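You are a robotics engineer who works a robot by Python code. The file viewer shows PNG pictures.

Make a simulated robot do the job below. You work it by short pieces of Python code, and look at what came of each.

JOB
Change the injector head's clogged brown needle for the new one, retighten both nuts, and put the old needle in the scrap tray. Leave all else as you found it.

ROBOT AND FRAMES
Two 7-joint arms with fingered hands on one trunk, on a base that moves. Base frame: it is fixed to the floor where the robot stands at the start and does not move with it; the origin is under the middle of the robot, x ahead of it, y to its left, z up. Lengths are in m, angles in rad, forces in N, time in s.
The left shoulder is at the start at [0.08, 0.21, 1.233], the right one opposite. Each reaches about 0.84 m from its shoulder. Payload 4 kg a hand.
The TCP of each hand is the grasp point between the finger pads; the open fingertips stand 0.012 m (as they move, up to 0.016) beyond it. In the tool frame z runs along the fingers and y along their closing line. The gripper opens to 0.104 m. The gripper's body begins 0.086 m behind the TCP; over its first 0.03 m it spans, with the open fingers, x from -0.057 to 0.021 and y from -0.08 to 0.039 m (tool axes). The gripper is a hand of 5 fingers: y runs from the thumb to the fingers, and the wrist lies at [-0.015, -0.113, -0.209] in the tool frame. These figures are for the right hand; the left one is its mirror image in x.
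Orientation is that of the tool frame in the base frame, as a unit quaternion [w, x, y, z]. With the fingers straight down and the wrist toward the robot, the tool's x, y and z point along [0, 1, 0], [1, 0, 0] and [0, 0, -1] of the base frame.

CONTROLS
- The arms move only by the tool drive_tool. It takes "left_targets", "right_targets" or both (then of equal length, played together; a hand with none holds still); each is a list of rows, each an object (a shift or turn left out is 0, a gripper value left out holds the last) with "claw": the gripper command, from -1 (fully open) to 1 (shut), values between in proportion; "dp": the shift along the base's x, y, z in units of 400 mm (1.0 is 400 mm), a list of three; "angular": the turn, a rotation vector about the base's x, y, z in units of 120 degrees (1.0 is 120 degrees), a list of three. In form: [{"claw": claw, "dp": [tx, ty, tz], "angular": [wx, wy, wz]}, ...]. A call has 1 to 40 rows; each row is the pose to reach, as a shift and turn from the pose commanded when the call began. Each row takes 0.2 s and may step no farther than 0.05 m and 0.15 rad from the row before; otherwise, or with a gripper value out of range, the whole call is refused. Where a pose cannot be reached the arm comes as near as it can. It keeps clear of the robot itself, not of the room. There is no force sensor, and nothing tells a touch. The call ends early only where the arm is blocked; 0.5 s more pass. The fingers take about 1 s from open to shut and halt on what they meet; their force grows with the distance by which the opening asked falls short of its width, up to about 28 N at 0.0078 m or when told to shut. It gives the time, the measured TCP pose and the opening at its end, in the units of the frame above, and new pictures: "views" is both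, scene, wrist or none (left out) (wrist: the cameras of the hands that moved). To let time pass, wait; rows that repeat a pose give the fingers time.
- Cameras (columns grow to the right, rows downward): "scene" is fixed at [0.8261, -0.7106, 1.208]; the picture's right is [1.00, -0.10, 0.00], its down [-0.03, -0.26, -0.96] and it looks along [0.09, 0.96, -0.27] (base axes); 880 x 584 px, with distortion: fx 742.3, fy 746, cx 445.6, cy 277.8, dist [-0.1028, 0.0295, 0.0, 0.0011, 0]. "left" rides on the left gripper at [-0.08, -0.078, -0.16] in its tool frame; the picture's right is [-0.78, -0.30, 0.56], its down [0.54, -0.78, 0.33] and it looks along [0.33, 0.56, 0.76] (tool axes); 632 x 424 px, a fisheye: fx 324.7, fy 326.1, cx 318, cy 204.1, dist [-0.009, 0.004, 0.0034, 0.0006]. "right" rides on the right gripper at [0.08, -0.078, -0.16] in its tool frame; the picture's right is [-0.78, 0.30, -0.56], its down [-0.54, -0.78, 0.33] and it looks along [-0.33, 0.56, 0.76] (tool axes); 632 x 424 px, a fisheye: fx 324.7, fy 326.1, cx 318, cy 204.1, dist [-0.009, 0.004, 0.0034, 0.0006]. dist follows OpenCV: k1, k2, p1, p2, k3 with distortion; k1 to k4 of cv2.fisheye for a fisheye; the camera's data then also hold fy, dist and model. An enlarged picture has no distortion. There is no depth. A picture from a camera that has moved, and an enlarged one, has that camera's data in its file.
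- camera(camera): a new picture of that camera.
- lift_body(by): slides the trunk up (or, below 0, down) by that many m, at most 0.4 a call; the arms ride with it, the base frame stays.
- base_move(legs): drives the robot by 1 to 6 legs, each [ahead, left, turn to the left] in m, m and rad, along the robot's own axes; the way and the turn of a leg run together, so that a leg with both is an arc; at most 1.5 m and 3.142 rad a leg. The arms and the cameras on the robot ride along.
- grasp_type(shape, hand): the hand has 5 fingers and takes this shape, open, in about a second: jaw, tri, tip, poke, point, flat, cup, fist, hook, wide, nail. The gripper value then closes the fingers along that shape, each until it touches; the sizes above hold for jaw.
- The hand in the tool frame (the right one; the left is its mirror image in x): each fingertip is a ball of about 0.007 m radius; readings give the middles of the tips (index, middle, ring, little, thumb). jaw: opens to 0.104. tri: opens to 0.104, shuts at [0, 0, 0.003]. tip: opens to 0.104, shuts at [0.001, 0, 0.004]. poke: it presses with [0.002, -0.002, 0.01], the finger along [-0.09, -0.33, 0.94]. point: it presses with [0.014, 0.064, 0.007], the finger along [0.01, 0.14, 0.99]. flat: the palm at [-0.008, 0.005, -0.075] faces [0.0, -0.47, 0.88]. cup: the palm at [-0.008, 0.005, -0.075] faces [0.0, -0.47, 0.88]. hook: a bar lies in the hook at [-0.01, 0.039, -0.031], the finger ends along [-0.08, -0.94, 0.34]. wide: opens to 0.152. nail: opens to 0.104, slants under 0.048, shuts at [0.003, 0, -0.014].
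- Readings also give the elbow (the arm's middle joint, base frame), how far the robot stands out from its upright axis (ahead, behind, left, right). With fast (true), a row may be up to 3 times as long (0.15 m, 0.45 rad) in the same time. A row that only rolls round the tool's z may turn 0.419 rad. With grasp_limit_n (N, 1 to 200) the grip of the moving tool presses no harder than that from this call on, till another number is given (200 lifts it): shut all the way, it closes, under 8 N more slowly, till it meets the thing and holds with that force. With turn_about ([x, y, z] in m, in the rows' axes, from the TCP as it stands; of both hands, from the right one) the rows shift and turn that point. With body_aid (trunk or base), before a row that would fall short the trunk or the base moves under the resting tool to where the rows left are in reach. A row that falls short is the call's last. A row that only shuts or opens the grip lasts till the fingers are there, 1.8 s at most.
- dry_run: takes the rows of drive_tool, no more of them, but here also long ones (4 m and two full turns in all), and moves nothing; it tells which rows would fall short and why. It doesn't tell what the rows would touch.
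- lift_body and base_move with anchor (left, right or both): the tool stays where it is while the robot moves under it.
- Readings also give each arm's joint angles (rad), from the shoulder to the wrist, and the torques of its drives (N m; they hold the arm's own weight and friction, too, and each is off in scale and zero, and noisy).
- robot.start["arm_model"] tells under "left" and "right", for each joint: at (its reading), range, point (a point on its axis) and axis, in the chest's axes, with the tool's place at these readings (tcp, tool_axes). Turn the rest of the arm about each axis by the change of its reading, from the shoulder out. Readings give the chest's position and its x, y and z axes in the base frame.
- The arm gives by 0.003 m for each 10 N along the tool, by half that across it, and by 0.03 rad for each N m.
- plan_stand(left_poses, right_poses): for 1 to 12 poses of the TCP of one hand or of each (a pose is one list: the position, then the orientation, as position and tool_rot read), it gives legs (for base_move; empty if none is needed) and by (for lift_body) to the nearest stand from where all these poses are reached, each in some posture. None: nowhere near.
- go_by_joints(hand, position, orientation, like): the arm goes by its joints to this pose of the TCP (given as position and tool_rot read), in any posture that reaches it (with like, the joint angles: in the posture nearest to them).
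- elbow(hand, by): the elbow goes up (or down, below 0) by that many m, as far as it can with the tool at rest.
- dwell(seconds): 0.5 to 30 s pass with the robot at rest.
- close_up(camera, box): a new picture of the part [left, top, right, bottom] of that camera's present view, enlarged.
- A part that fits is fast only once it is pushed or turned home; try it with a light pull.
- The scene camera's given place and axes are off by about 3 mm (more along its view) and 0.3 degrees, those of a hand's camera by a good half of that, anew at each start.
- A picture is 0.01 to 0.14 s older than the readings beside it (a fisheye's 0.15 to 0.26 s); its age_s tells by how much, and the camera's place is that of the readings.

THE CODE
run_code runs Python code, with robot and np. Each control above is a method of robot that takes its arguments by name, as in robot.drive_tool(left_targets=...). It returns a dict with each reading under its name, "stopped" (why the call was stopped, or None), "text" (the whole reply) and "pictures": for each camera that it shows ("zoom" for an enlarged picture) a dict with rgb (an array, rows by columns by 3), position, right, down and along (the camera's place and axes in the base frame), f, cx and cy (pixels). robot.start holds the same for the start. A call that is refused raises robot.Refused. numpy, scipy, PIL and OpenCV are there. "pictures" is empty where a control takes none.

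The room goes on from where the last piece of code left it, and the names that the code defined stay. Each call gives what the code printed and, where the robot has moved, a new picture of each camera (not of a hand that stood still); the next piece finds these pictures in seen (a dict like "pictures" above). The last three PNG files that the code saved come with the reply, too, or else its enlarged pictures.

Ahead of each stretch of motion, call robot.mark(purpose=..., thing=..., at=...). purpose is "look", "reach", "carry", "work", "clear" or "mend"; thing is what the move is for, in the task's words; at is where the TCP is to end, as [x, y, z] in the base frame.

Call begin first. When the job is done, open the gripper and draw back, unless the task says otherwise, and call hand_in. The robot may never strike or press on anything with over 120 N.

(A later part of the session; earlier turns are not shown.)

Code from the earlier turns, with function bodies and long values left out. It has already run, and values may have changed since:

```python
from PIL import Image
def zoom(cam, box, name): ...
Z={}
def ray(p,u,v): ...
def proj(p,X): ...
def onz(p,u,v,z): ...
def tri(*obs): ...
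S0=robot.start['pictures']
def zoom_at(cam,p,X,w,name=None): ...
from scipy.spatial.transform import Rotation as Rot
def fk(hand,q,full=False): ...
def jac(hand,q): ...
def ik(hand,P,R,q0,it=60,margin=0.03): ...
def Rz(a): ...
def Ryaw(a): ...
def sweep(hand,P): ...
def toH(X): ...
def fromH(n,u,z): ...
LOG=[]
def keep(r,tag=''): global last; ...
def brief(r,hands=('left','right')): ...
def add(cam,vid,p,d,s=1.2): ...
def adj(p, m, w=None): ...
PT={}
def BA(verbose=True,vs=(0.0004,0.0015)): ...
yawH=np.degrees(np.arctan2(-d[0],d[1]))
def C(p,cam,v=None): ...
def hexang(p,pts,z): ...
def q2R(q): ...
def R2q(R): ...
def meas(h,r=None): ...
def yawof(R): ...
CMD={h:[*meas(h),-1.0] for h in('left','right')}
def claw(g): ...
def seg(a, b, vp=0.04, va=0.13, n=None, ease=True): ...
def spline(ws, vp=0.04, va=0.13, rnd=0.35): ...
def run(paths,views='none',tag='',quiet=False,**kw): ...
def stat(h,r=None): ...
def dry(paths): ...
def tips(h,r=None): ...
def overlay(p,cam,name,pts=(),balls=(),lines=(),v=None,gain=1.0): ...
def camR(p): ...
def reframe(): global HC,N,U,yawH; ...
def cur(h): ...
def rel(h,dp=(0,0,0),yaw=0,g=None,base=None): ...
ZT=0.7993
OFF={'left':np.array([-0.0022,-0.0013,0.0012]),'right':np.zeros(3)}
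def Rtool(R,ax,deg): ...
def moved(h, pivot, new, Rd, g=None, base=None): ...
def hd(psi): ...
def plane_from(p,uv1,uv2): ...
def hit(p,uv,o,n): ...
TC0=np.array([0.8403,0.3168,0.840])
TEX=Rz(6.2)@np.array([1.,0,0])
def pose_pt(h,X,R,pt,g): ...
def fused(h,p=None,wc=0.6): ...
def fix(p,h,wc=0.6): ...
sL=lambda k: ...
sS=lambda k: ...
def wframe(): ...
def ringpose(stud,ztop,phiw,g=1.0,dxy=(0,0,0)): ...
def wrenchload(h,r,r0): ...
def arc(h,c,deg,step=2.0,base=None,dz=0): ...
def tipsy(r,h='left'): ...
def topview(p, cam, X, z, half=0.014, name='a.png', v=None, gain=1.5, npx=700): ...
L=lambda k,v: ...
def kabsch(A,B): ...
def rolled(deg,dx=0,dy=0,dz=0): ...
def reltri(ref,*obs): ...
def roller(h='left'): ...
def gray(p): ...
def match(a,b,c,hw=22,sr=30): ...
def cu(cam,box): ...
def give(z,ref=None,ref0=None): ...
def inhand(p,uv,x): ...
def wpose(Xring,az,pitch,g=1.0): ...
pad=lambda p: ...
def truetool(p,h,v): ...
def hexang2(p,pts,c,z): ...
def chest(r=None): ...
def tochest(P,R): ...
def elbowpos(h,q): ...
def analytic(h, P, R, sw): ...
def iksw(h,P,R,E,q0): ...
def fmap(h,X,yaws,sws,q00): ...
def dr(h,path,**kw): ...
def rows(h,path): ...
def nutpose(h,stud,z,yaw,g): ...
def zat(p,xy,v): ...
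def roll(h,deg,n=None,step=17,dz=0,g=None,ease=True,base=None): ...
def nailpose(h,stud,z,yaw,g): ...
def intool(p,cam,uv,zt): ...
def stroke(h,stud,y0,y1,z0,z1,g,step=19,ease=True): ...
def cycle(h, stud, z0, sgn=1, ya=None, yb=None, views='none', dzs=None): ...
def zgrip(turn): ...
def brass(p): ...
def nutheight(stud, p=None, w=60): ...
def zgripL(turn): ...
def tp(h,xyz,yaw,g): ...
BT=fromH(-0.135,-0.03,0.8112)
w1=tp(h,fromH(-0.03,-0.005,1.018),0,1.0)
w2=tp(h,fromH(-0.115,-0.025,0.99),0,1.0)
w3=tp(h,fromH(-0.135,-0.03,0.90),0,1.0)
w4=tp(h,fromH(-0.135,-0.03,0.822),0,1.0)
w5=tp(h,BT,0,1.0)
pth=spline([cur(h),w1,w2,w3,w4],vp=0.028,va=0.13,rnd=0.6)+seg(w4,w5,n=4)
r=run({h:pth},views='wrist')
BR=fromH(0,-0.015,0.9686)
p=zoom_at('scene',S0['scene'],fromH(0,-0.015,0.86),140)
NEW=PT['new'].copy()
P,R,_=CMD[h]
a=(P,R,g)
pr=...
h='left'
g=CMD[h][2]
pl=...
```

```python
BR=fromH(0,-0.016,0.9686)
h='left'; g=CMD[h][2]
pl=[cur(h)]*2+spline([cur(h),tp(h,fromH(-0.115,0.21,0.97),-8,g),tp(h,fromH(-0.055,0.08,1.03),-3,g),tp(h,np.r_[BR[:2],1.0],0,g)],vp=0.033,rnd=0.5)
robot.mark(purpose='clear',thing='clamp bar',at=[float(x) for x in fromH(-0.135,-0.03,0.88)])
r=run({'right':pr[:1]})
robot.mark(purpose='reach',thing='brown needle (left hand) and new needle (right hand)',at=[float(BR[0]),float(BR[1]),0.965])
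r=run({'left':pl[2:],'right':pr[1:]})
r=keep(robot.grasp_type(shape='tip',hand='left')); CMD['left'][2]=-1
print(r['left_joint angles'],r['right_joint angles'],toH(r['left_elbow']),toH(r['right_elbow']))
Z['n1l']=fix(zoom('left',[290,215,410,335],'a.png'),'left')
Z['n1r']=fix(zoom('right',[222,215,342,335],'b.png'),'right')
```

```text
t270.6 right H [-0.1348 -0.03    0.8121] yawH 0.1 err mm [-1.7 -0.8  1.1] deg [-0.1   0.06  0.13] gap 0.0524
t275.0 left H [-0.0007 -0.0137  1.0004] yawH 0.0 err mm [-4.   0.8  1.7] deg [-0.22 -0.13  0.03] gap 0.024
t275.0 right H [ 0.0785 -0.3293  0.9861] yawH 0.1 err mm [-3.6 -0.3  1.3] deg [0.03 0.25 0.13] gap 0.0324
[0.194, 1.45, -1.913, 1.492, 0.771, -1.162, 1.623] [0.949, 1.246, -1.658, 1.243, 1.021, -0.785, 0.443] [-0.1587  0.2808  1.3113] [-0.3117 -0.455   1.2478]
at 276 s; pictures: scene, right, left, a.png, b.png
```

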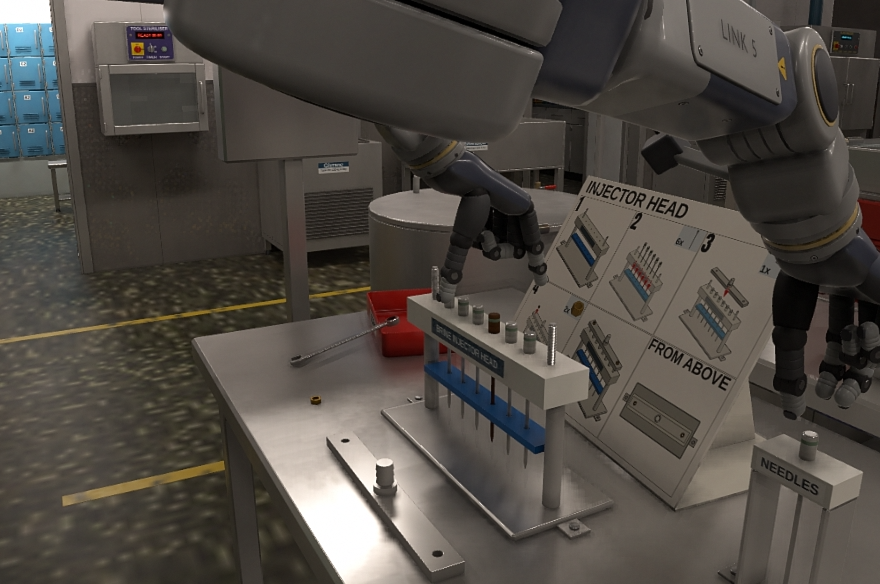

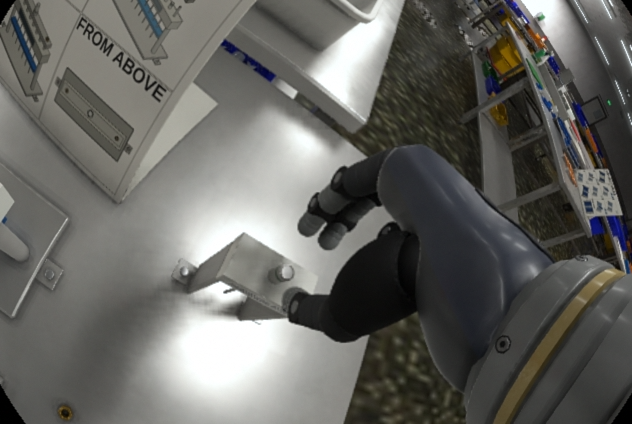

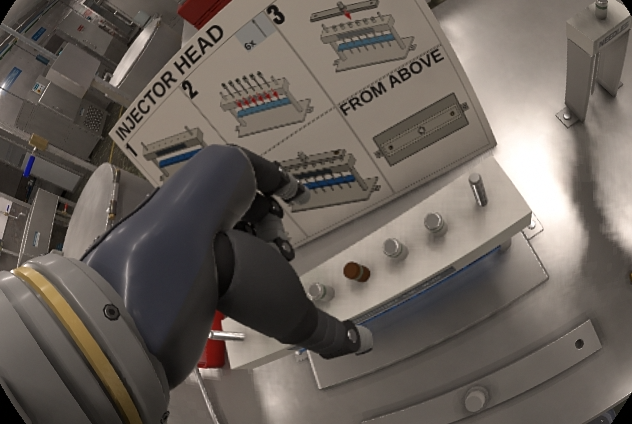

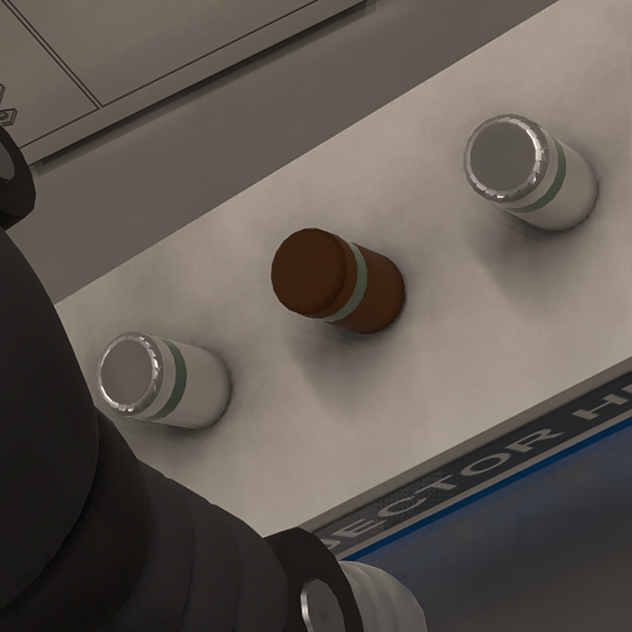

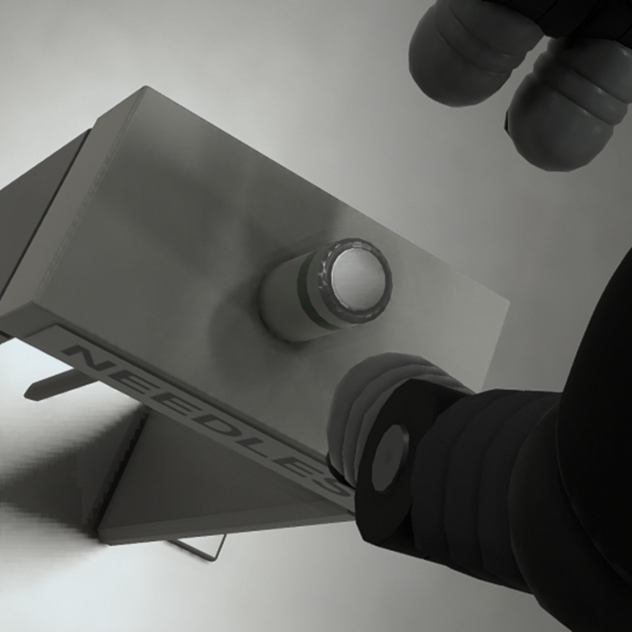

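```python
for k,h,uv,zt in(('n1l','left',(306,271),0.9686),('n1r','right',(359,279),0.9528)):
    p=Z[k]; P,R=p['tool']; X=intool(p,h,uv,P[2]-zt); print(h,'tool',np.round(X*1000,1),'H',toH(P+R@X),'P',toH(P),'cmd+off',toH(CMD[h][0]+OFF[h]))
ps=zoom_at('scene',S0['scene'],fromH(0,-0.016,0.985),150); Z['n1s']=ps
T=tips('left'); overlay(ps,'scene','a.png',pts=[BR],balls=[(T[0],0.007),(T[4],0.007)],gain=1.5)
ps=zoom_at('scene',S0['scene'],NEW+[0,0,0.01],130); Z['n1t']=ps
T=tips('right'); overlay(ps,'scene','b.png',pts=[NEW],balls=[(T[0],0.007),(T[1],0.007),(T[4],0.007)],gain=1.5)
print(tipsy(last,'left'),tipsy(last,'right'))
```

```text
left tool [-1.3 -0.5 31.7] H [-0.0008 -0.0164  0.9686] P [-0.0003 -0.0151  1.0003] cmd+off [ 0.    -0.016  1.   ]
right tool [-0.8  0.4 32.9] H [ 0.0798 -0.3307  0.9528] P [ 0.0794 -0.33    0.9857] cmd+off [ 0.08   -0.3305  0.985 ]
[[-0.8, 56.8, 3.1], [8.5, -4.5, -48.2], [-1.2, -58.7, 1.6]] [[8.2, 23.4, 4.1], [-8.6, 22.9, 4.3], [-0.4, -23.6, 2.7]]
at 276 s; pictures: a.png, b.png
```

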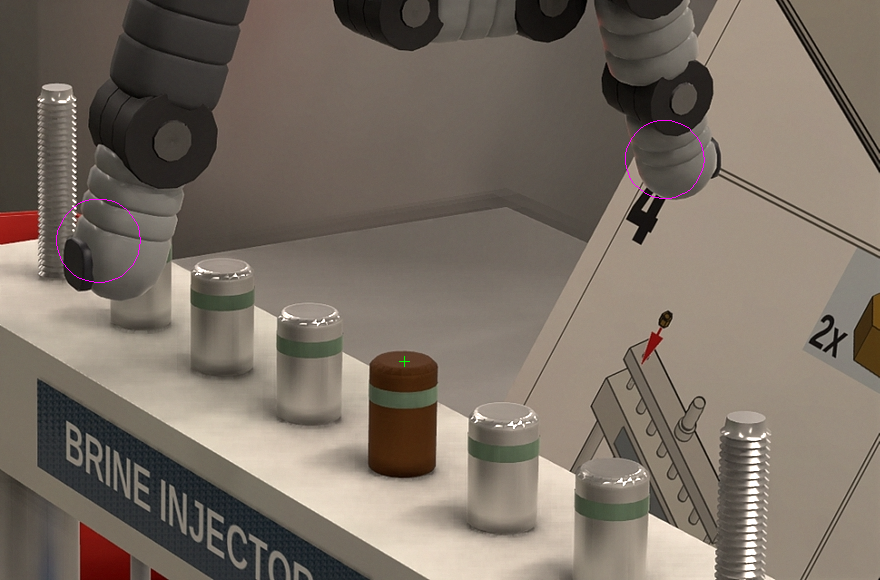

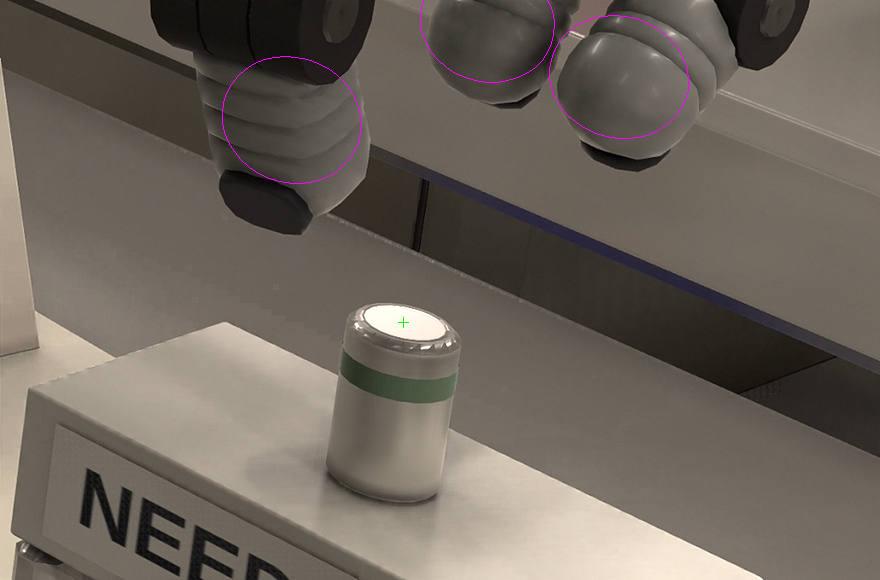

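```python
GL=tp('left',fromH(0.0003,-0.0165,0.9661),0,claw(0.028))
GR=tp('right',fromH(0.0793,-0.331,0.9500),0,claw(0.028))
pl=seg(cur('left'),GL,n=6); pl=[(P,R,g) for (P,R,_),g in zip(pl,np.linspace(-1,GL[2],6)[[1,2,3,4,5,5]])]
pr=seg(cur('right'),GR,n=6)
r=run({'left':pl,'right':pr})
print(tipsy(r,'left'),tipsy(r,'right'))
Z['n2l']=fix(zoom('left',[267,205,367,305],'a.png'),'left')
Z['n2r']=fix(zoom('right',[255,205,355,305],'b.png'),'right')
ps=zoom_at('scene',S0['scene'],fromH(0,-0.016,0.97),100,'c.png')
```

```text
t277.6 left H [ 0.0005 -0.0159  0.9643] yawH -0.1 err mm [-2.5 -0.4 -0.5] deg [ 0.1  -0.06 -0.13] gap 0.0331
t277.6 right H [ 0.0806 -0.3302  0.9498] yawH 0.1 err mm [-0.9  0.3  0. ] deg [-0.13  0.22  0.13] gap 0.029
[[-0.2, 21.2, 4.5], [8.5, -4.5, -48.2], [0.2, -25.7, 3.0]] [[8.3, 20.6, 4.0], [-9.4, 20.1, 4.2], [0.8, -23.3, 3.0]]
at 278 s; pictures: scene, right, left, a.png, b.png, c.png
```

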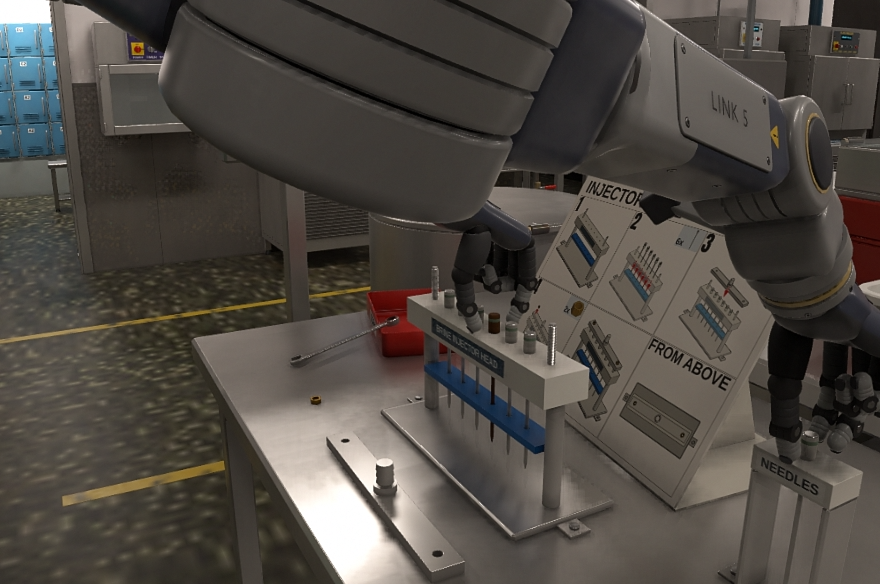

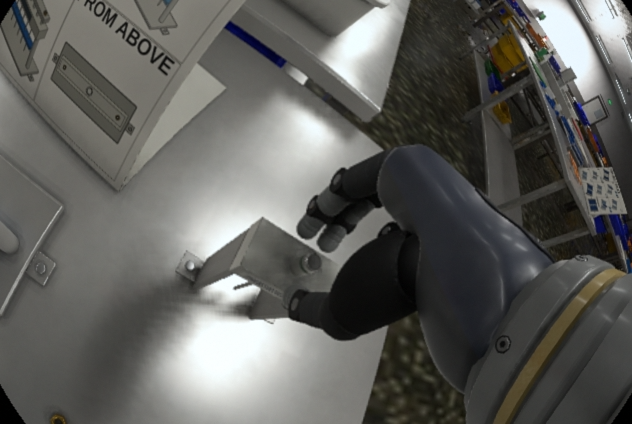

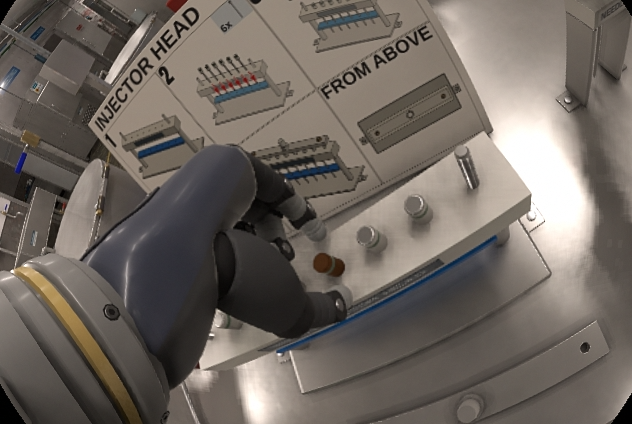

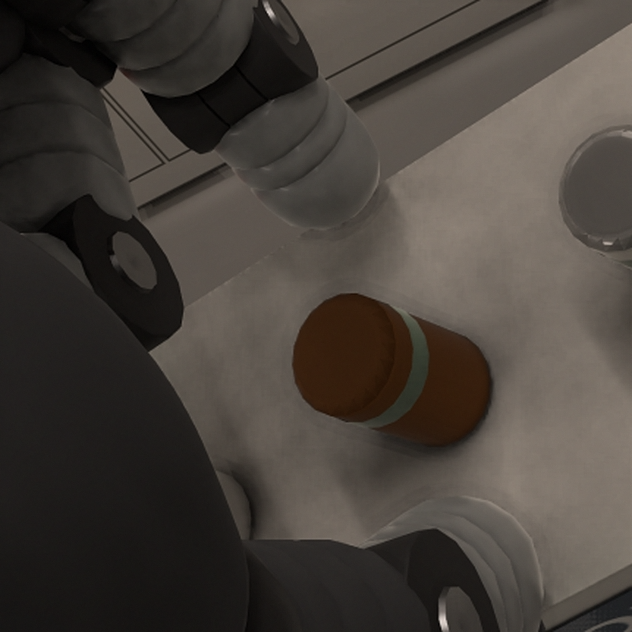

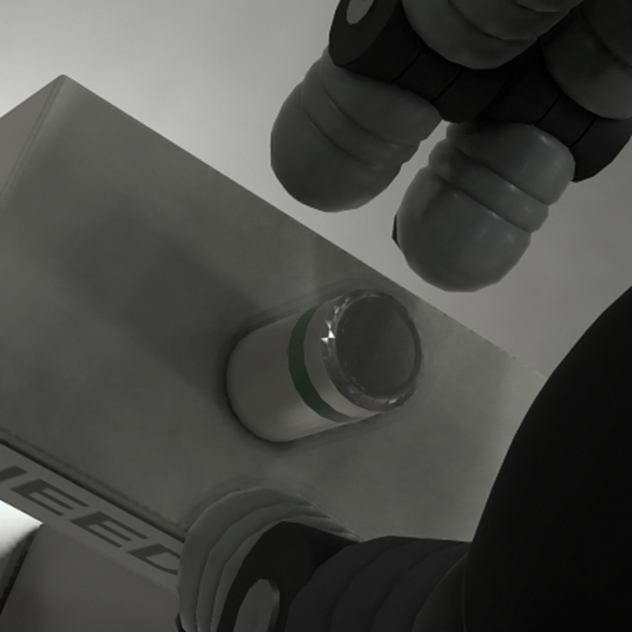

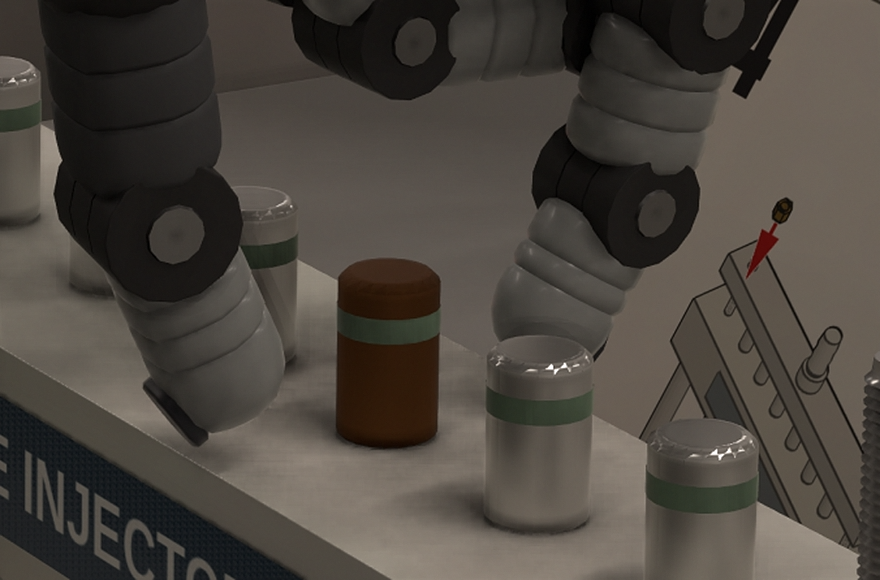

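```python
for k,h,uv,zt in(('n2l','left',(340,355),-0.003),('n2r','right',(374,347),-0.003)):
    p=Z[k]; P,R=p['tool']; X=intool(p,h,uv,zt); print(h,'tool',np.round(X*1000,1))
r=run({'left':[(GL[0],GL[1],1.0)],'right':[(GR[0],GR[1],1.0)]},grasp_limit_n=12)
print(tipsy(r,'left'),tipsy(r,'right'),r['left_joint torques'],r['right_joint torques'])
Z['n3l']=fix(cu('left',[267,205,367,305]),'left'); Z['n3r']=fix(cu('right',[255,205,355,305]),'right')
robot.mark(purpose='work',thing='brown needle (pull out), new needle (take from its stand)',at=[float(BR[0]),float(BR[1]),1.125])
r=run({h:[rel(h,(0,0,z)) for z in(0.002,0.005,0.0085,0.012)] for h in('left','right')})
print(tipsy(r,'left'),tipsy(r,'right'),r['left_joint torques'],r['right_joint torques'])
Z['n4l']=fix(cu('left',[267,205,367,305]),'left'); Z['n4r']=fix(cu('right',[255,205,355,305]),'right')
Image.fromarray(np.vstack([np.hstack([Z['n3l']['rgb'],Z['n4l']['rgb']]),np.hstack([Z['n3r']['rgb'],Z['n4r']['rgb']])])).save('a.png')
ps=zoom_at('scene',S0['scene'],fromH(0,-0.016,0.97),100,'c.png')
```

```text
left tool [ 0.5 -1.  -3. ]
right tool [ 1.1 -0.4 -3. ]
t279.5 left H [ 0.0006 -0.0161  0.9644] yawH -0.1 err mm [-2.4 -0.5 -0.4] deg [-0.03 -0.25 -0.13] gap 0.0053
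t279.5 right H [ 0.0806 -0.3303  0.95  ] yawH 0.1 err mm [-0.8  0.2  0.2] deg [-0.13  0.22  0.13] gap 0.0021
[[-1.7, 8.9, 3.9], [8.0, -3.7, -54.4], [1.3, -12.4, 3.3]] [[9.8, 5.5, 3.8], [-8.8, 7.1, 3.2], [0.2, -9.8, 2.4]] [-0.98, 11.4, 3.42, 1.34, -0.77, -0.09, -0.05] [1.18, 15.28, 6.22, 0.58, 0.01, 0.63, -0.16]
t280.7 left H [-0.0011 -0.0161  0.9786] yawH 0.0 err mm [-3.9 -1.2  1.8] deg [-0.13 -0.19  0.03] gap 0.0053
t280.7 right H [ 0.0793 -0.3305  0.9617] yawH 0.1 err mm [-1.9 -0.5 -0.1] deg [-0.1   0.06  0.13] gap 0.0024
[[-1.4, 7.5, 4.0], [7.9, -2.0, -58.2], [-0.4, -13.1, 2.4]] [[9.8, 5.5, 3.8], [-8.9, 7.2, 4.5], [0.2, -10.1, 1.6]] [-1.06, 11.54, 3.54, 1.56, -0.53, 0.03, -0.09] [1.02, 15.89, 6.5, 0.99, 0.07, 0.48, -0.18]
at 281 s; pictures: scene, right, left, a.png, c.png
```

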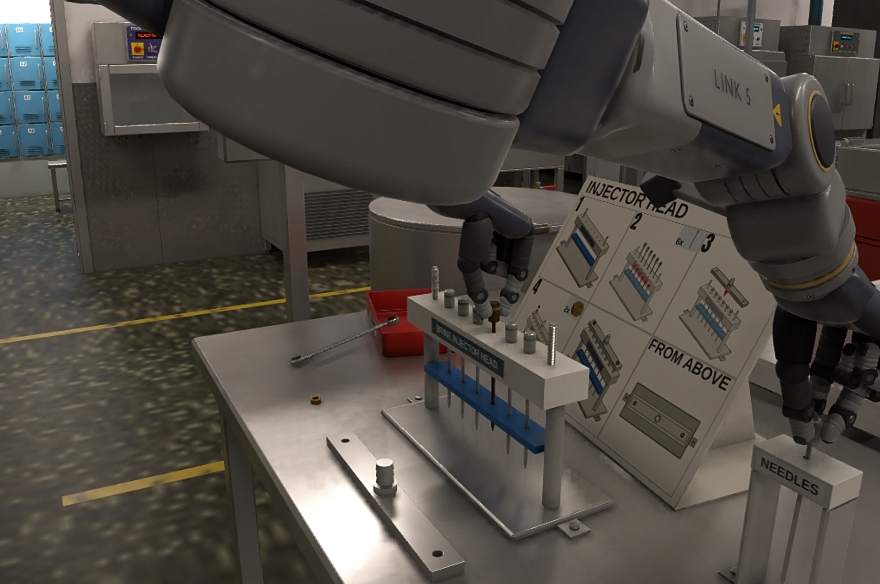

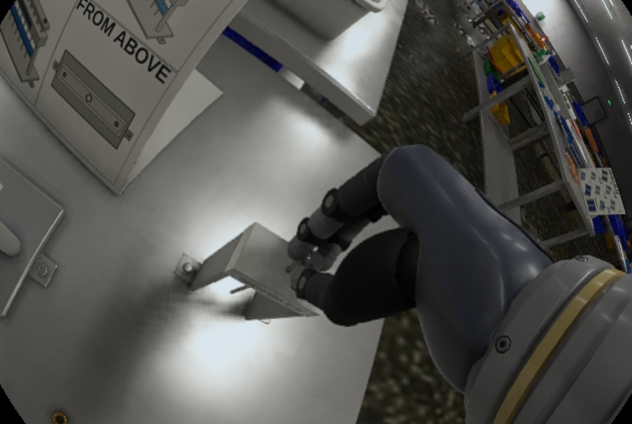

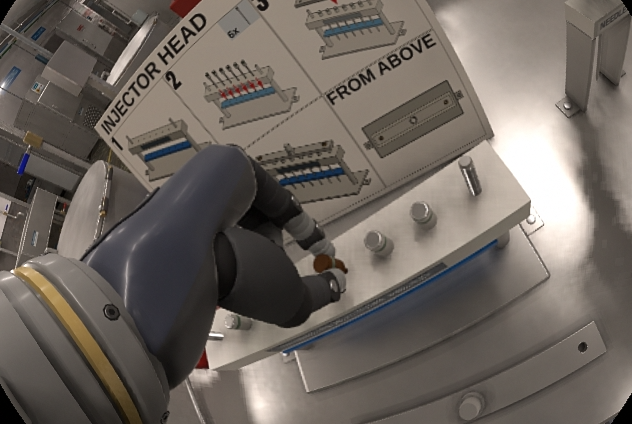

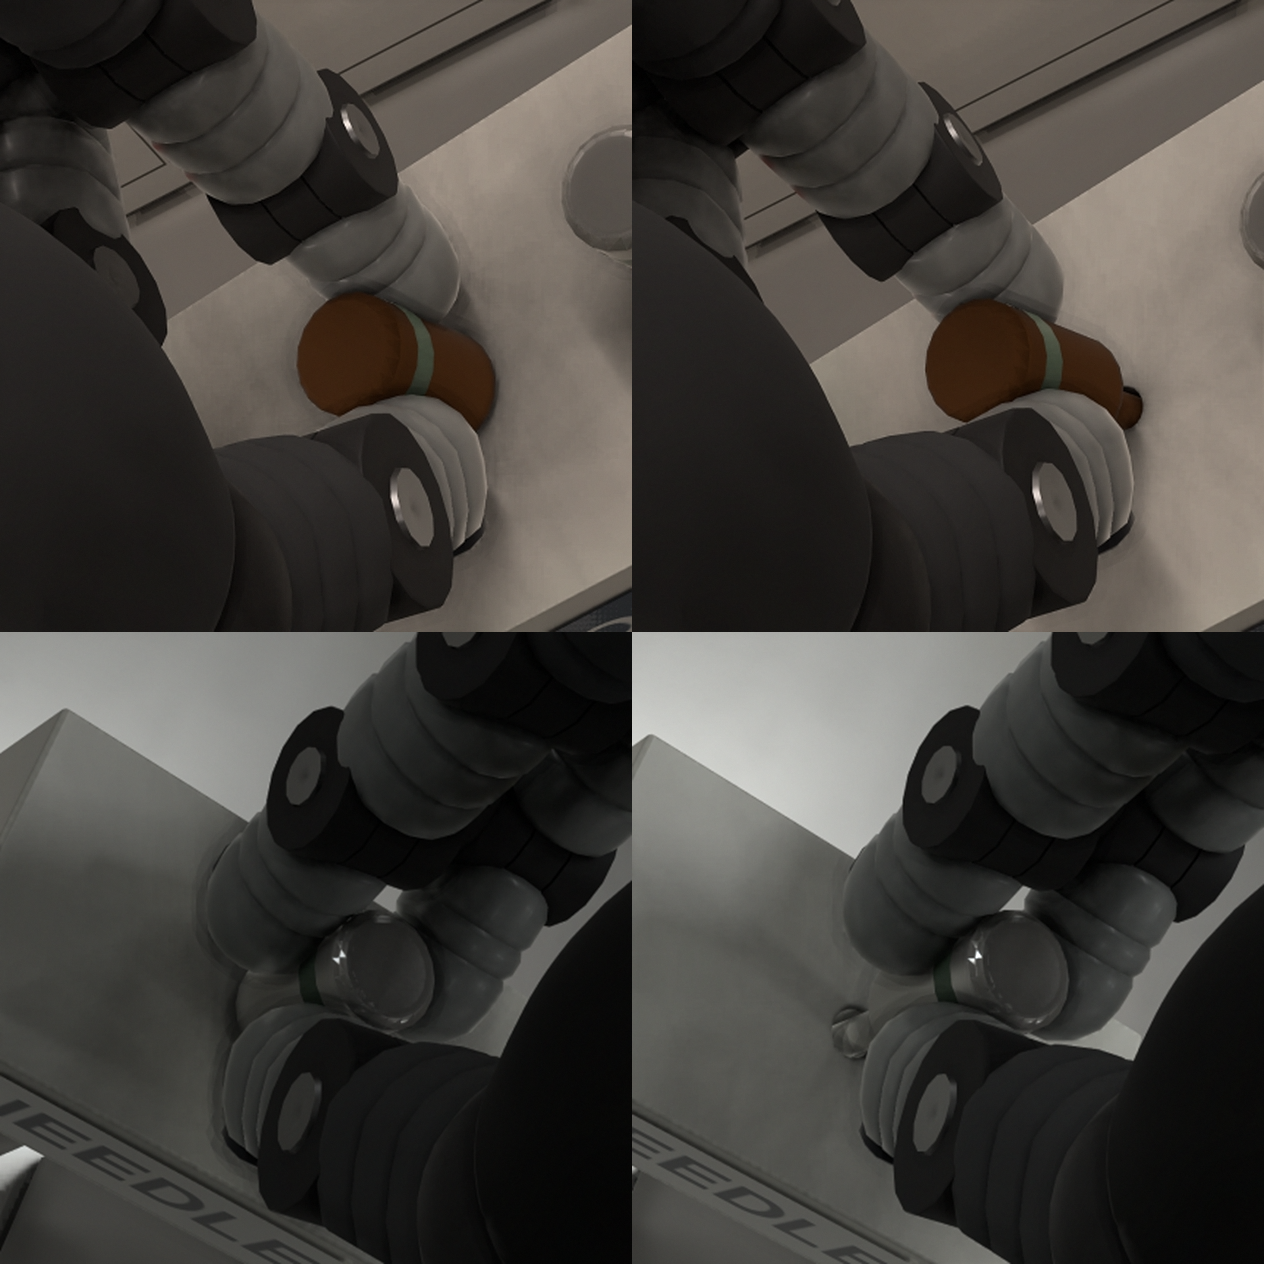

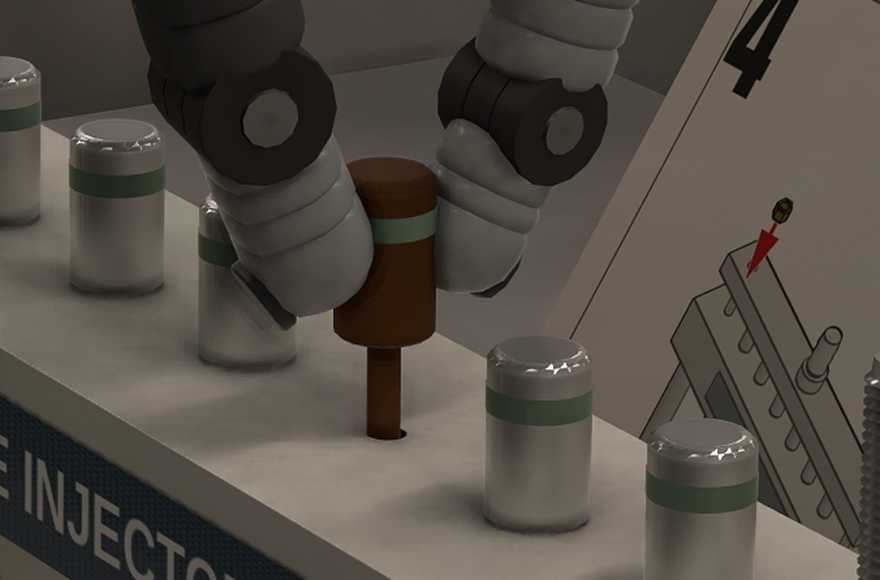

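```python
aL=cur('left'); aR=cur('right')
pl=seg(aL,rel('left',(0,0,0.147)),n=11); pr=seg(aR,rel('right',(0,0,0.147)),n=11)
print(dr('left',pl),dr('right',pr))
r=run({'left':pl,'right':pr},views='both')
print(tipsy(r,'left'),tipsy(r,'right'),r['left_joint angles'],r['right_joint angles'],toH(r['left_elbow']),toH(r['right_elbow']))
Z['n5l']=fix(zoom('left',[290,215,410,335],'a.png'),'left')
Z['n5r']=fix(zoom('right',[215,215,335,335],'b.png'),'right')
Z['n5s']=zoom_at('scene',S0['scene'],fromH(0,-0.016,0.97),100,'c.png')
```

```text
every row is in reach every row is in reach
t283.3 left H [-0.0004 -0.0158  1.1248] yawH 0.0 err mm [-3.4 -0.6  1. ] deg [-0.13 -0.19  0.03] gap 0.0054
t283.3 right H [ 0.0787 -0.3294  1.1088] yawH 0.1 err mm [-2.9  0.3  0. ] deg [-0.13  0.22  0.13] gap 0.0025
[[-1.4, 7.5, 4.0], [7.9, -3.0, -58.5], [-0.4, -13.1, 2.4]] [[9.8, 5.5, 3.8], [-8.7, 7.9, 2.8], [0.2, -11.4, 3.4]] [0.234, 1.689, -1.703, 1.581, 1.033, -1.326, 1.478] [0.974, 1.459, -1.503, 1.36, 1.196, -1.014, 0.426] [-0.1636  0.2946  1.3778] [-0.313  -0.4673  1.3073]
at 283 s; pictures: scene, right, left, a.png, b.png, c.png
```

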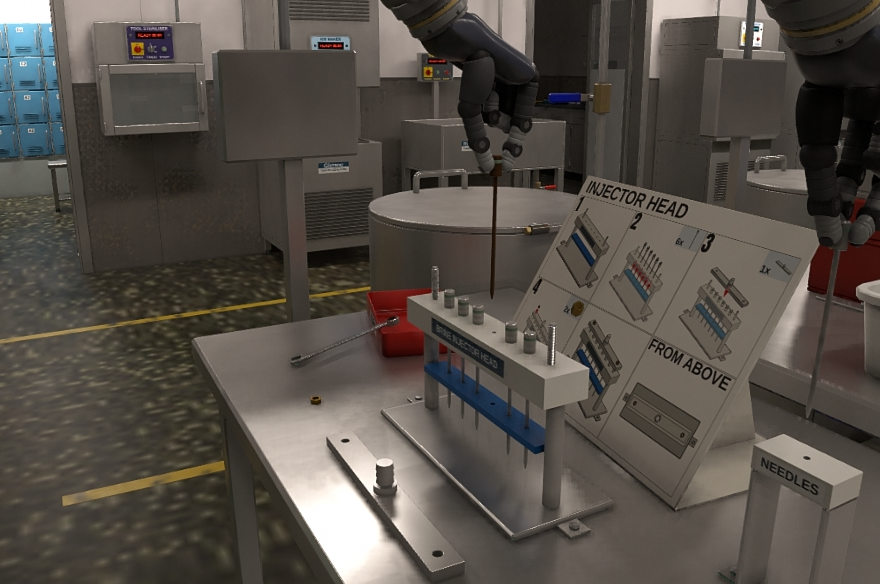

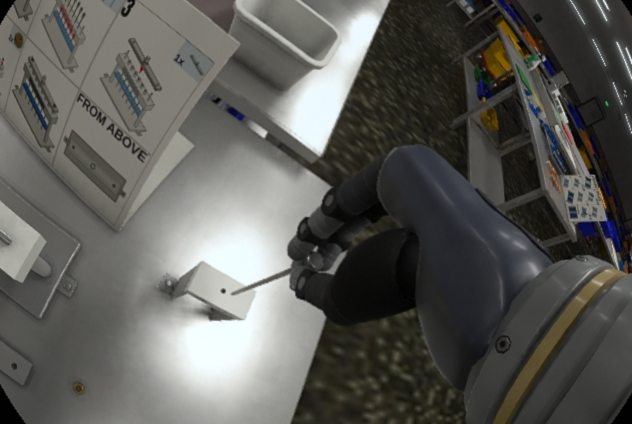

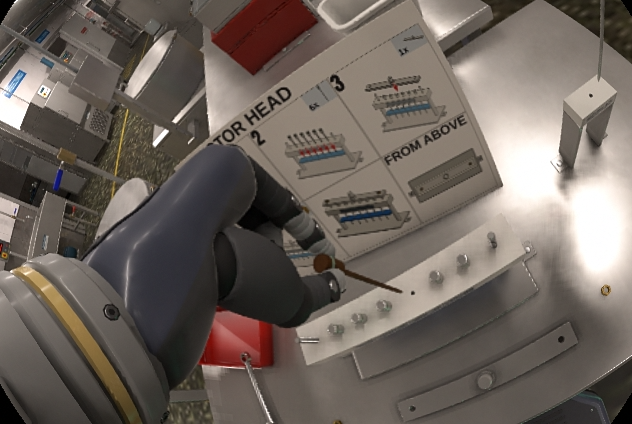

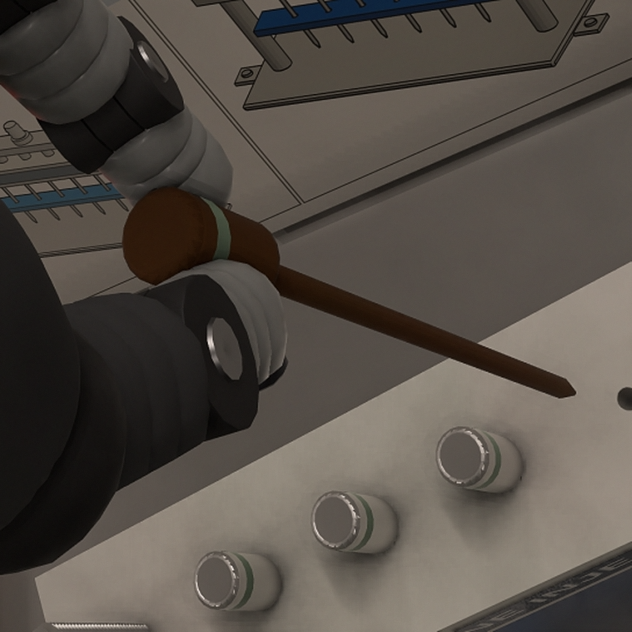

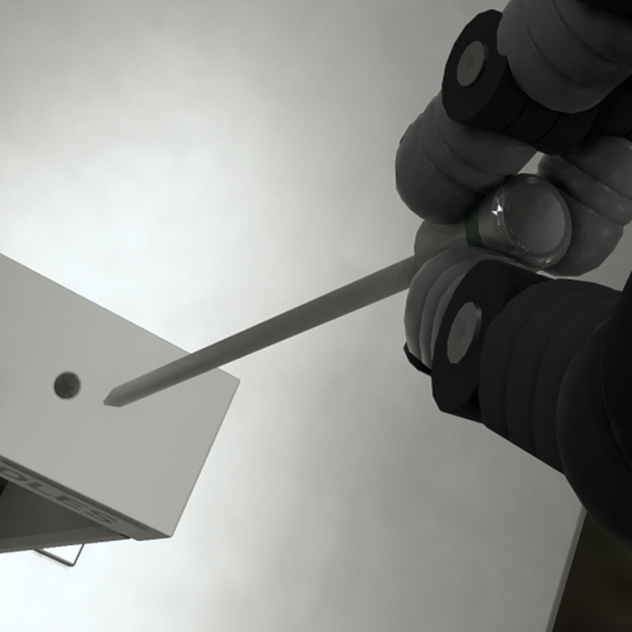

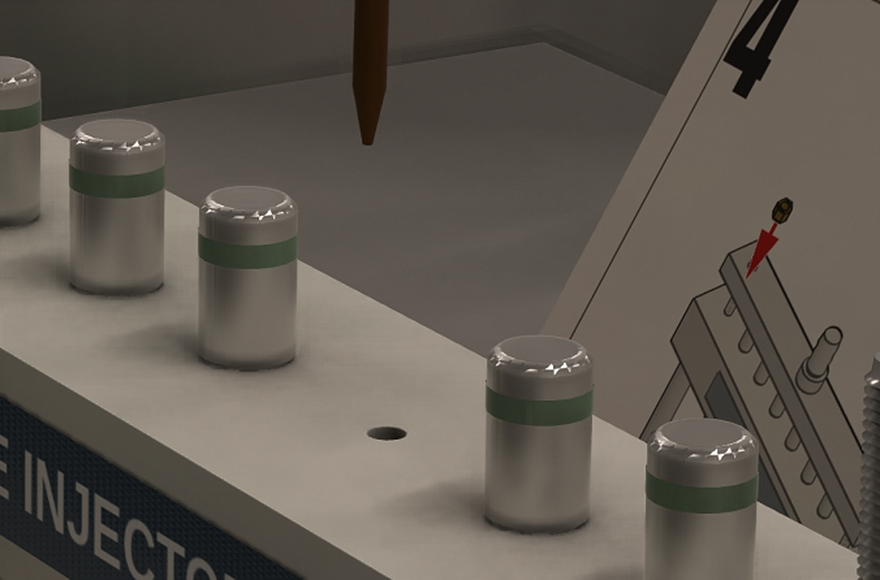

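```python
Z['n5t']=zoom('scene',[750,395,870,474],'a.png')
Z['n5u']=zoom('scene',[770,195,880,268],'b.png')
p=fix(LOG[-1][1]['pictures']['left'],'left') if 'pictures' in LOG[-1][1] else None
Z['n5lw']=p
q=C(Z['n5lw'],'left')
# card bottom edge, from the earlier left picture by the nut
for tag,rr in LOG[::-1]:
    if abs(rr.get('time',0)-254.7)<0.05 and rr.get('pictures'):
        pp=C(fix(rr['pictures']['left'],'left'),'left') if False else C(rr['pictures']['left'],'left')
        print('card corner',toH(onz(pp,229,91,ZT)),'tab',toH(onz(pp,319,123,0.802))); break
print('tray',toH(TC0),toH(TC0+0.122*TEX))
```

```text
card corner [0.1594 0.2303 0.7993] tab [-0.0093  0.1732  0.802 ]
tray [0.0193 0.3183 0.84  ] [0.1364 0.284  0.84  ]
at 283 s; pictures: a.png, b.png
```

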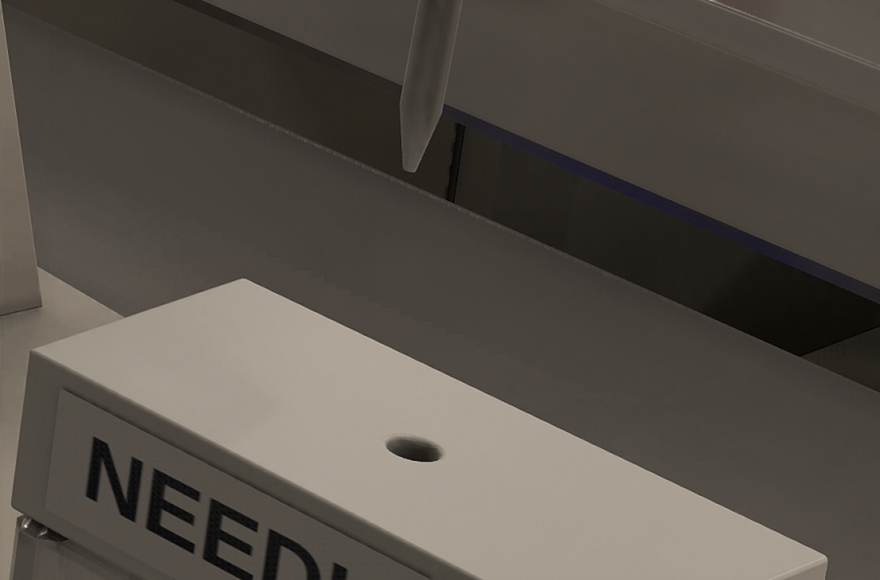

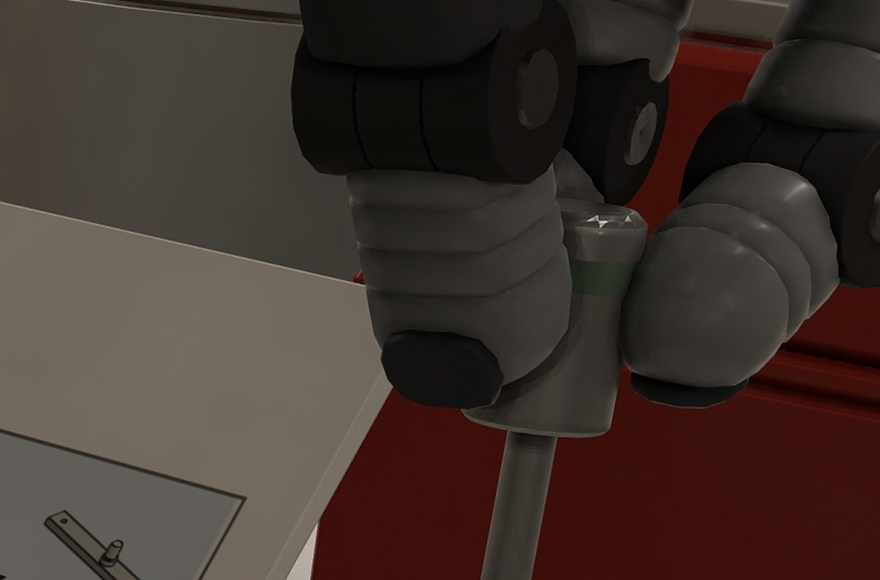

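```python
SH=np.r_[NEW[:2],0.9328]
qr=C(Z['n5r'],'right'); qs=C(Z['n5t'],'scene')
print('stand hole',tri((qr,67,385),(qs,414,448)) if True else '')
tipX,e=reltri(SH,(qr,(67,385),(104,403)),(qs,(414,448),(409,171)))
print('tip rel hole (n,u,z) mm',np.round((toH(tipX)-toH(SH))*1000,1),e)
Pf,Rf=Z['n5r']['tool']
hd_=intool(Z['n5r'],'right',(535,219),-0.003); tp_=intool(Z['n5r'],'right',(104,403),0.147)
print('head top tool',np.round(hd_*1000,1),'tip tool',np.round(tp_*1000,1),'tool H',toH(Pf),np.degrees(Rot.from_matrix(Rf@CMD['right'][1].T).as_rotvec()))
print('tip from tri in tool',np.round(Rf.T@(tipX-Pf)*1000,1))
print('head bottom scene',toH(tri((C(Z['n5u'],'scene'),533,425),(qr,445,246))[0]))
# hole in the block
HOLE=onz(C(Z['n5s'],'scene'),386.5,433.5,0.9488); print('hole',toH(HOLE))
```

```text
stand hole (array([ 1.1456, -0.2588,  0.9325]), [0.0, 0.0])
tip rel hole (n,u,z) mm [-8.   0.  34.6] [0.21, 0.21]
head top tool [-0.1  1.2 -3. ] tip tool [ -0.7  -5.  147. ] tool H [ 0.0789 -0.3308  1.1089] [-0.0507  0.0747  0.0523]
tip from tri in tool [  0.4  -6.7 141.5]
head bottom scene [ 0.0803 -0.3302  1.0919]
hole [ 0.     -0.0158  0.9488]
at 283 s; pictures: none, as the robot has not moved
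```

```python
NT=np.array([0.0004,-0.0067,0.1417]); NH=np.array([-0.0001,0.0012,-0.003])
def needlepose(tipxyz,yaw=0,g=1.0):
    d=(NT-NH)/np.linalg.norm(NT-NH); ax=np.cross(d,[0,0,1.]); Rc=Rot.from_rotvec(ax/np.linalg.norm(ax)*np.arcsin(np.linalg.norm(ax))).as_matrix()
    R=Ryaw(yawH+yaw)@Rc
    return (np.array(tipxyz)-R@NT-OFF['right'],R,g)
GP=np.array([0,-0.002,0.006]); LN=0.136
def RyT(deg): return Rot.from_rotvec([0,np.radians(deg),0]).as_matrix()
def laypose(T,yaw,theta,tilt,g=1.0,dz=0):
    R0=Ryaw(yawH+yaw); R=R0@RyT(tilt); t=np.radians(theta)
    G=np.array(T)-LN*np.sin(t)*R0[:,0]+[0,0,LN*np.cos(t)+dz]
    return (G-R@GP-OFF['left'],R,g)
TL=fromH(0.10,0.225,ZT)
h='left'
w1=tp(h,fromH(-0.022,0.07,1.138),-25,1.0)
w2=laypose(fromH(0.02,0.215,0.97),-70,12,12)
w3=laypose(TL,-90,30,30,dz=0.04)
w4=laypose(TL,-90,30,30,dz=0.006)
pl=spline([cur(h),w1,w2,w3,w4],vp=0.035,va=0.12,rnd=0.5)
print(len(pl),dr(h,pl)); print(np.round([np.r_[toH(p[0]+OFF[h]),toH(p[0]+OFF[h]+p[1]@[0,-0.003,0.142])] for p in pl],3))
h='right'
pr=spline([cur(h),needlepose(fromH(0.06,-0.27,1.0)),needlepose(fromH(0.012,-0.06,1.005)),needlepose(HOLE+[0,0,0.035]),needlepose(HOLE+[0,0,0.008])],vp=0.03,rnd=0.5)
pr=[cur(h)]*max(0,len(pl)-len(pr)+1)+pr
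print(len(pr),dr(h,pr)); print(np.round([np.r_[toH(p[0]+OFF[h]),toH(p[0]+OFF[h]+p[1]@NT)] for p in pr],3))
```

```text
18 every row is in reach
[[-0.001 -0.011  1.126 -0.004 -0.011  0.984]
 [-0.006  0.006  1.128 -0.008  0.006  0.986]
 [-0.012  0.03   1.132 -0.015  0.03   0.99 ]
 [-0.018  0.053  1.135 -0.02   0.054  0.993]
 [-0.02   0.075  1.136 -0.022  0.078  0.994]
 [-0.019  0.095  1.132 -0.017  0.101  0.991]
 [-0.017  0.115  1.128 -0.011  0.123  0.986]
 [-0.015  0.135  1.124 -0.004  0.144  0.983]
 [-0.013  0.154  1.12   0.002  0.166  0.979]
 [-0.01   0.173  1.116  0.009  0.185  0.975]
 [-0.008  0.191  1.11   0.017  0.204  0.97 ]
 [-0.003  0.204  1.092  0.029  0.216  0.954]
 [ 0.005  0.21   1.061  0.047  0.221  0.925]
 [ 0.013  0.214  1.027  0.065  0.224  0.896]
 [ 0.021  0.219  0.994  0.083  0.225  0.866]
 [ 0.027  0.222  0.96   0.096  0.226  0.836]
 [ 0.029  0.223  0.936  0.1    0.226  0.813]
 [ 0.029  0.223  0.928  0.1    0.226  0.805]]
19 right hand would fall short: row 16, 17, 18, 19 (row 16: the arm would meet the other arm; short by 0.023 m and 0.0 rad; the last pose is in reach with the trunk moved by 0.1 m; with body_aid the robot looks for a place from which the rows are in reach)
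[[ 0.079 -0.331  1.109  0.073 -0.331  0.967]
 [ 0.079 -0.331  1.109  0.073 -0.331  0.967]
 [ 0.079 -0.331  1.109  0.073 -0.331  0.967]
 [ 0.079 -0.331  1.109  0.073 -0.331  0.967]
 [ 0.078 -0.326  1.112  0.072 -0.325  0.97 ]
 [ 0.072 -0.31   1.12   0.068 -0.309  0.979]
 [ 0.064 -0.286  1.133  0.063 -0.286  0.991]
 [ 0.057 -0.259  1.141  0.057 -0.259  0.999]
 [ 0.05  -0.232  1.143  0.051 -0.232  1.001]
 [ 0.044 -0.204  1.143  0.045 -0.204  1.002]
 [ 0.038 -0.177  1.144  0.039 -0.177  1.002]
 [ 0.031 -0.149  1.145  0.032 -0.149  1.003]
 [ 0.025 -0.121  1.145  0.026 -0.121  1.004]
 [ 0.019 -0.093  1.146  0.02  -0.094  1.004]
 [ 0.012 -0.066  1.145  0.013 -0.066  1.003]
 [ 0.005 -0.039  1.137  0.006 -0.039  0.995]
 [ 0.001 -0.022  1.12   0.002 -0.022  0.978]
 [-0.001 -0.016  1.105  0.    -0.016  0.963]
 [-0.001 -0.016  1.099  0.    -0.016  0.957]]
at 283 s; pictures: scene
```

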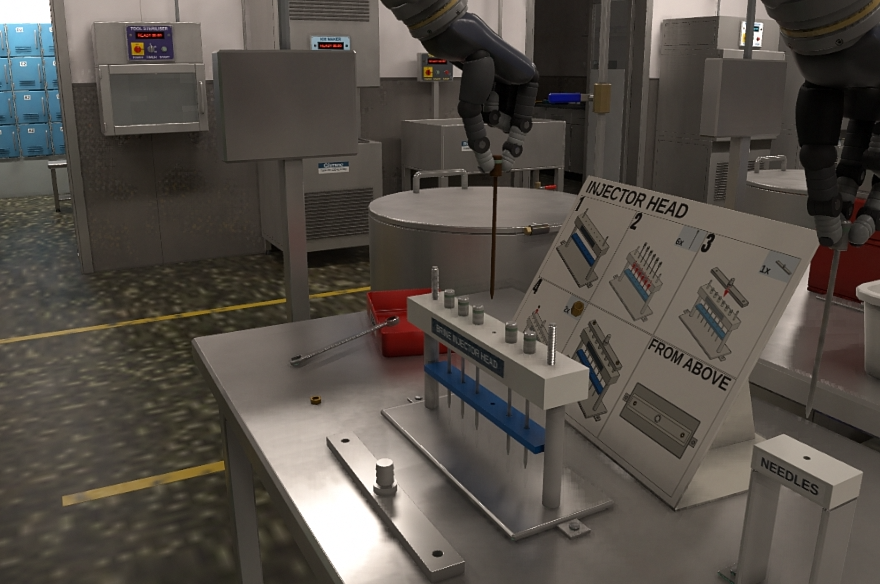

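```python
h='left'
w1=tp(h,fromH(-0.035,0.06,1.15),-25,1.0)
w2=laypose(fromH(0.0,0.215,0.99),-70,12,12)
pl=spline([cur(h),w1,w2,w3,w4],vp=0.035,va=0.12,rnd=0.5)
print(np.round([np.r_[toH(p[0]+OFF[h]),toH(p[0]+OFF[h]+p[1]@[0,-0.003,0.142])] for p in pl],3))
pr0=[p for p in pr[4:]]
n=max(len(pl),len(pr0)+3)
pr=[cur('right')]*(n-len(pr0))+pr0; pl=pl+[pl[-1]]*(n-len(pl))
print(n,robot.dry_run(left_targets=rows('left',pl),right_targets=rows('right',pr))['text'])
arcL=[laypose(TL,-90,30,30)]+[laypose(TL,-90,t,30) for t in(34,41,49,57,65,73,79,83,85.1)]
print(robot.dry_run(left_targets=rows('left',[pl[5],pl[10],pl[-1]]+arcL))['text'])
```

```text
[[-0.002 -0.012  1.127 -0.005 -0.012  0.985]
 [-0.008  0.002  1.131 -0.011  0.003  0.989]
 [-0.018  0.023  1.138 -0.021  0.024  0.996]
 [-0.028  0.044  1.145 -0.03   0.045  1.003]
 [-0.033  0.064  1.148 -0.034  0.067  1.006]
 [-0.034  0.085  1.146 -0.032  0.09   1.004]
 [-0.032  0.105  1.143 -0.027  0.113  1.002]
 [-0.031  0.126  1.14  -0.022  0.136  0.999]
 [-0.03   0.147  1.137 -0.016  0.159  0.996]
 [-0.029  0.167  1.134 -0.01   0.18   0.994]
 [-0.028  0.188  1.13  -0.004  0.201  0.991]
 [-0.023  0.202  1.115  0.008  0.215  0.977]
 [-0.013  0.208  1.088  0.025  0.22   0.952]
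 [-0.002  0.212  1.055  0.045  0.222  0.922]
 [ 0.008  0.216  1.024  0.064  0.224  0.894]
 [ 0.019  0.219  0.992  0.083  0.225  0.865]
 [ 0.027  0.222  0.959  0.096  0.226  0.835]
 [ 0.029  0.223  0.936  0.1    0.226  0.813]
 [ 0.029  0.223  0.928  0.1    0.226  0.805]]
19 every row is in reach
left fingertips at the last pose, as now bent (base frame): [[0.89, 0.226, 0.924], [0.864, 0.227, 0.982], [0.874, 0.232, 0.998], [0.88, 0.236, 1.008], [0.882, 0.245, 0.925]]
right fingertips at the last pose, as now bent (base frame): [[0.951, 0.011, 1.095], [0.959, -0.005, 1.096], [0.952, -0.025, 1.165], [0.955, -0.036, 1.17], [0.939, -0.003, 1.095]]
every row is in reach
left fingertips at the last pose, as now bent (base frame): [[0.827, 0.2, 0.812], [0.802, 0.201, 0.87], [0.811, 0.206, 0.885], [0.818, 0.21, 0.896], [0.82, 0.219, 0.813]]
at 283 s; pictures: scene
```

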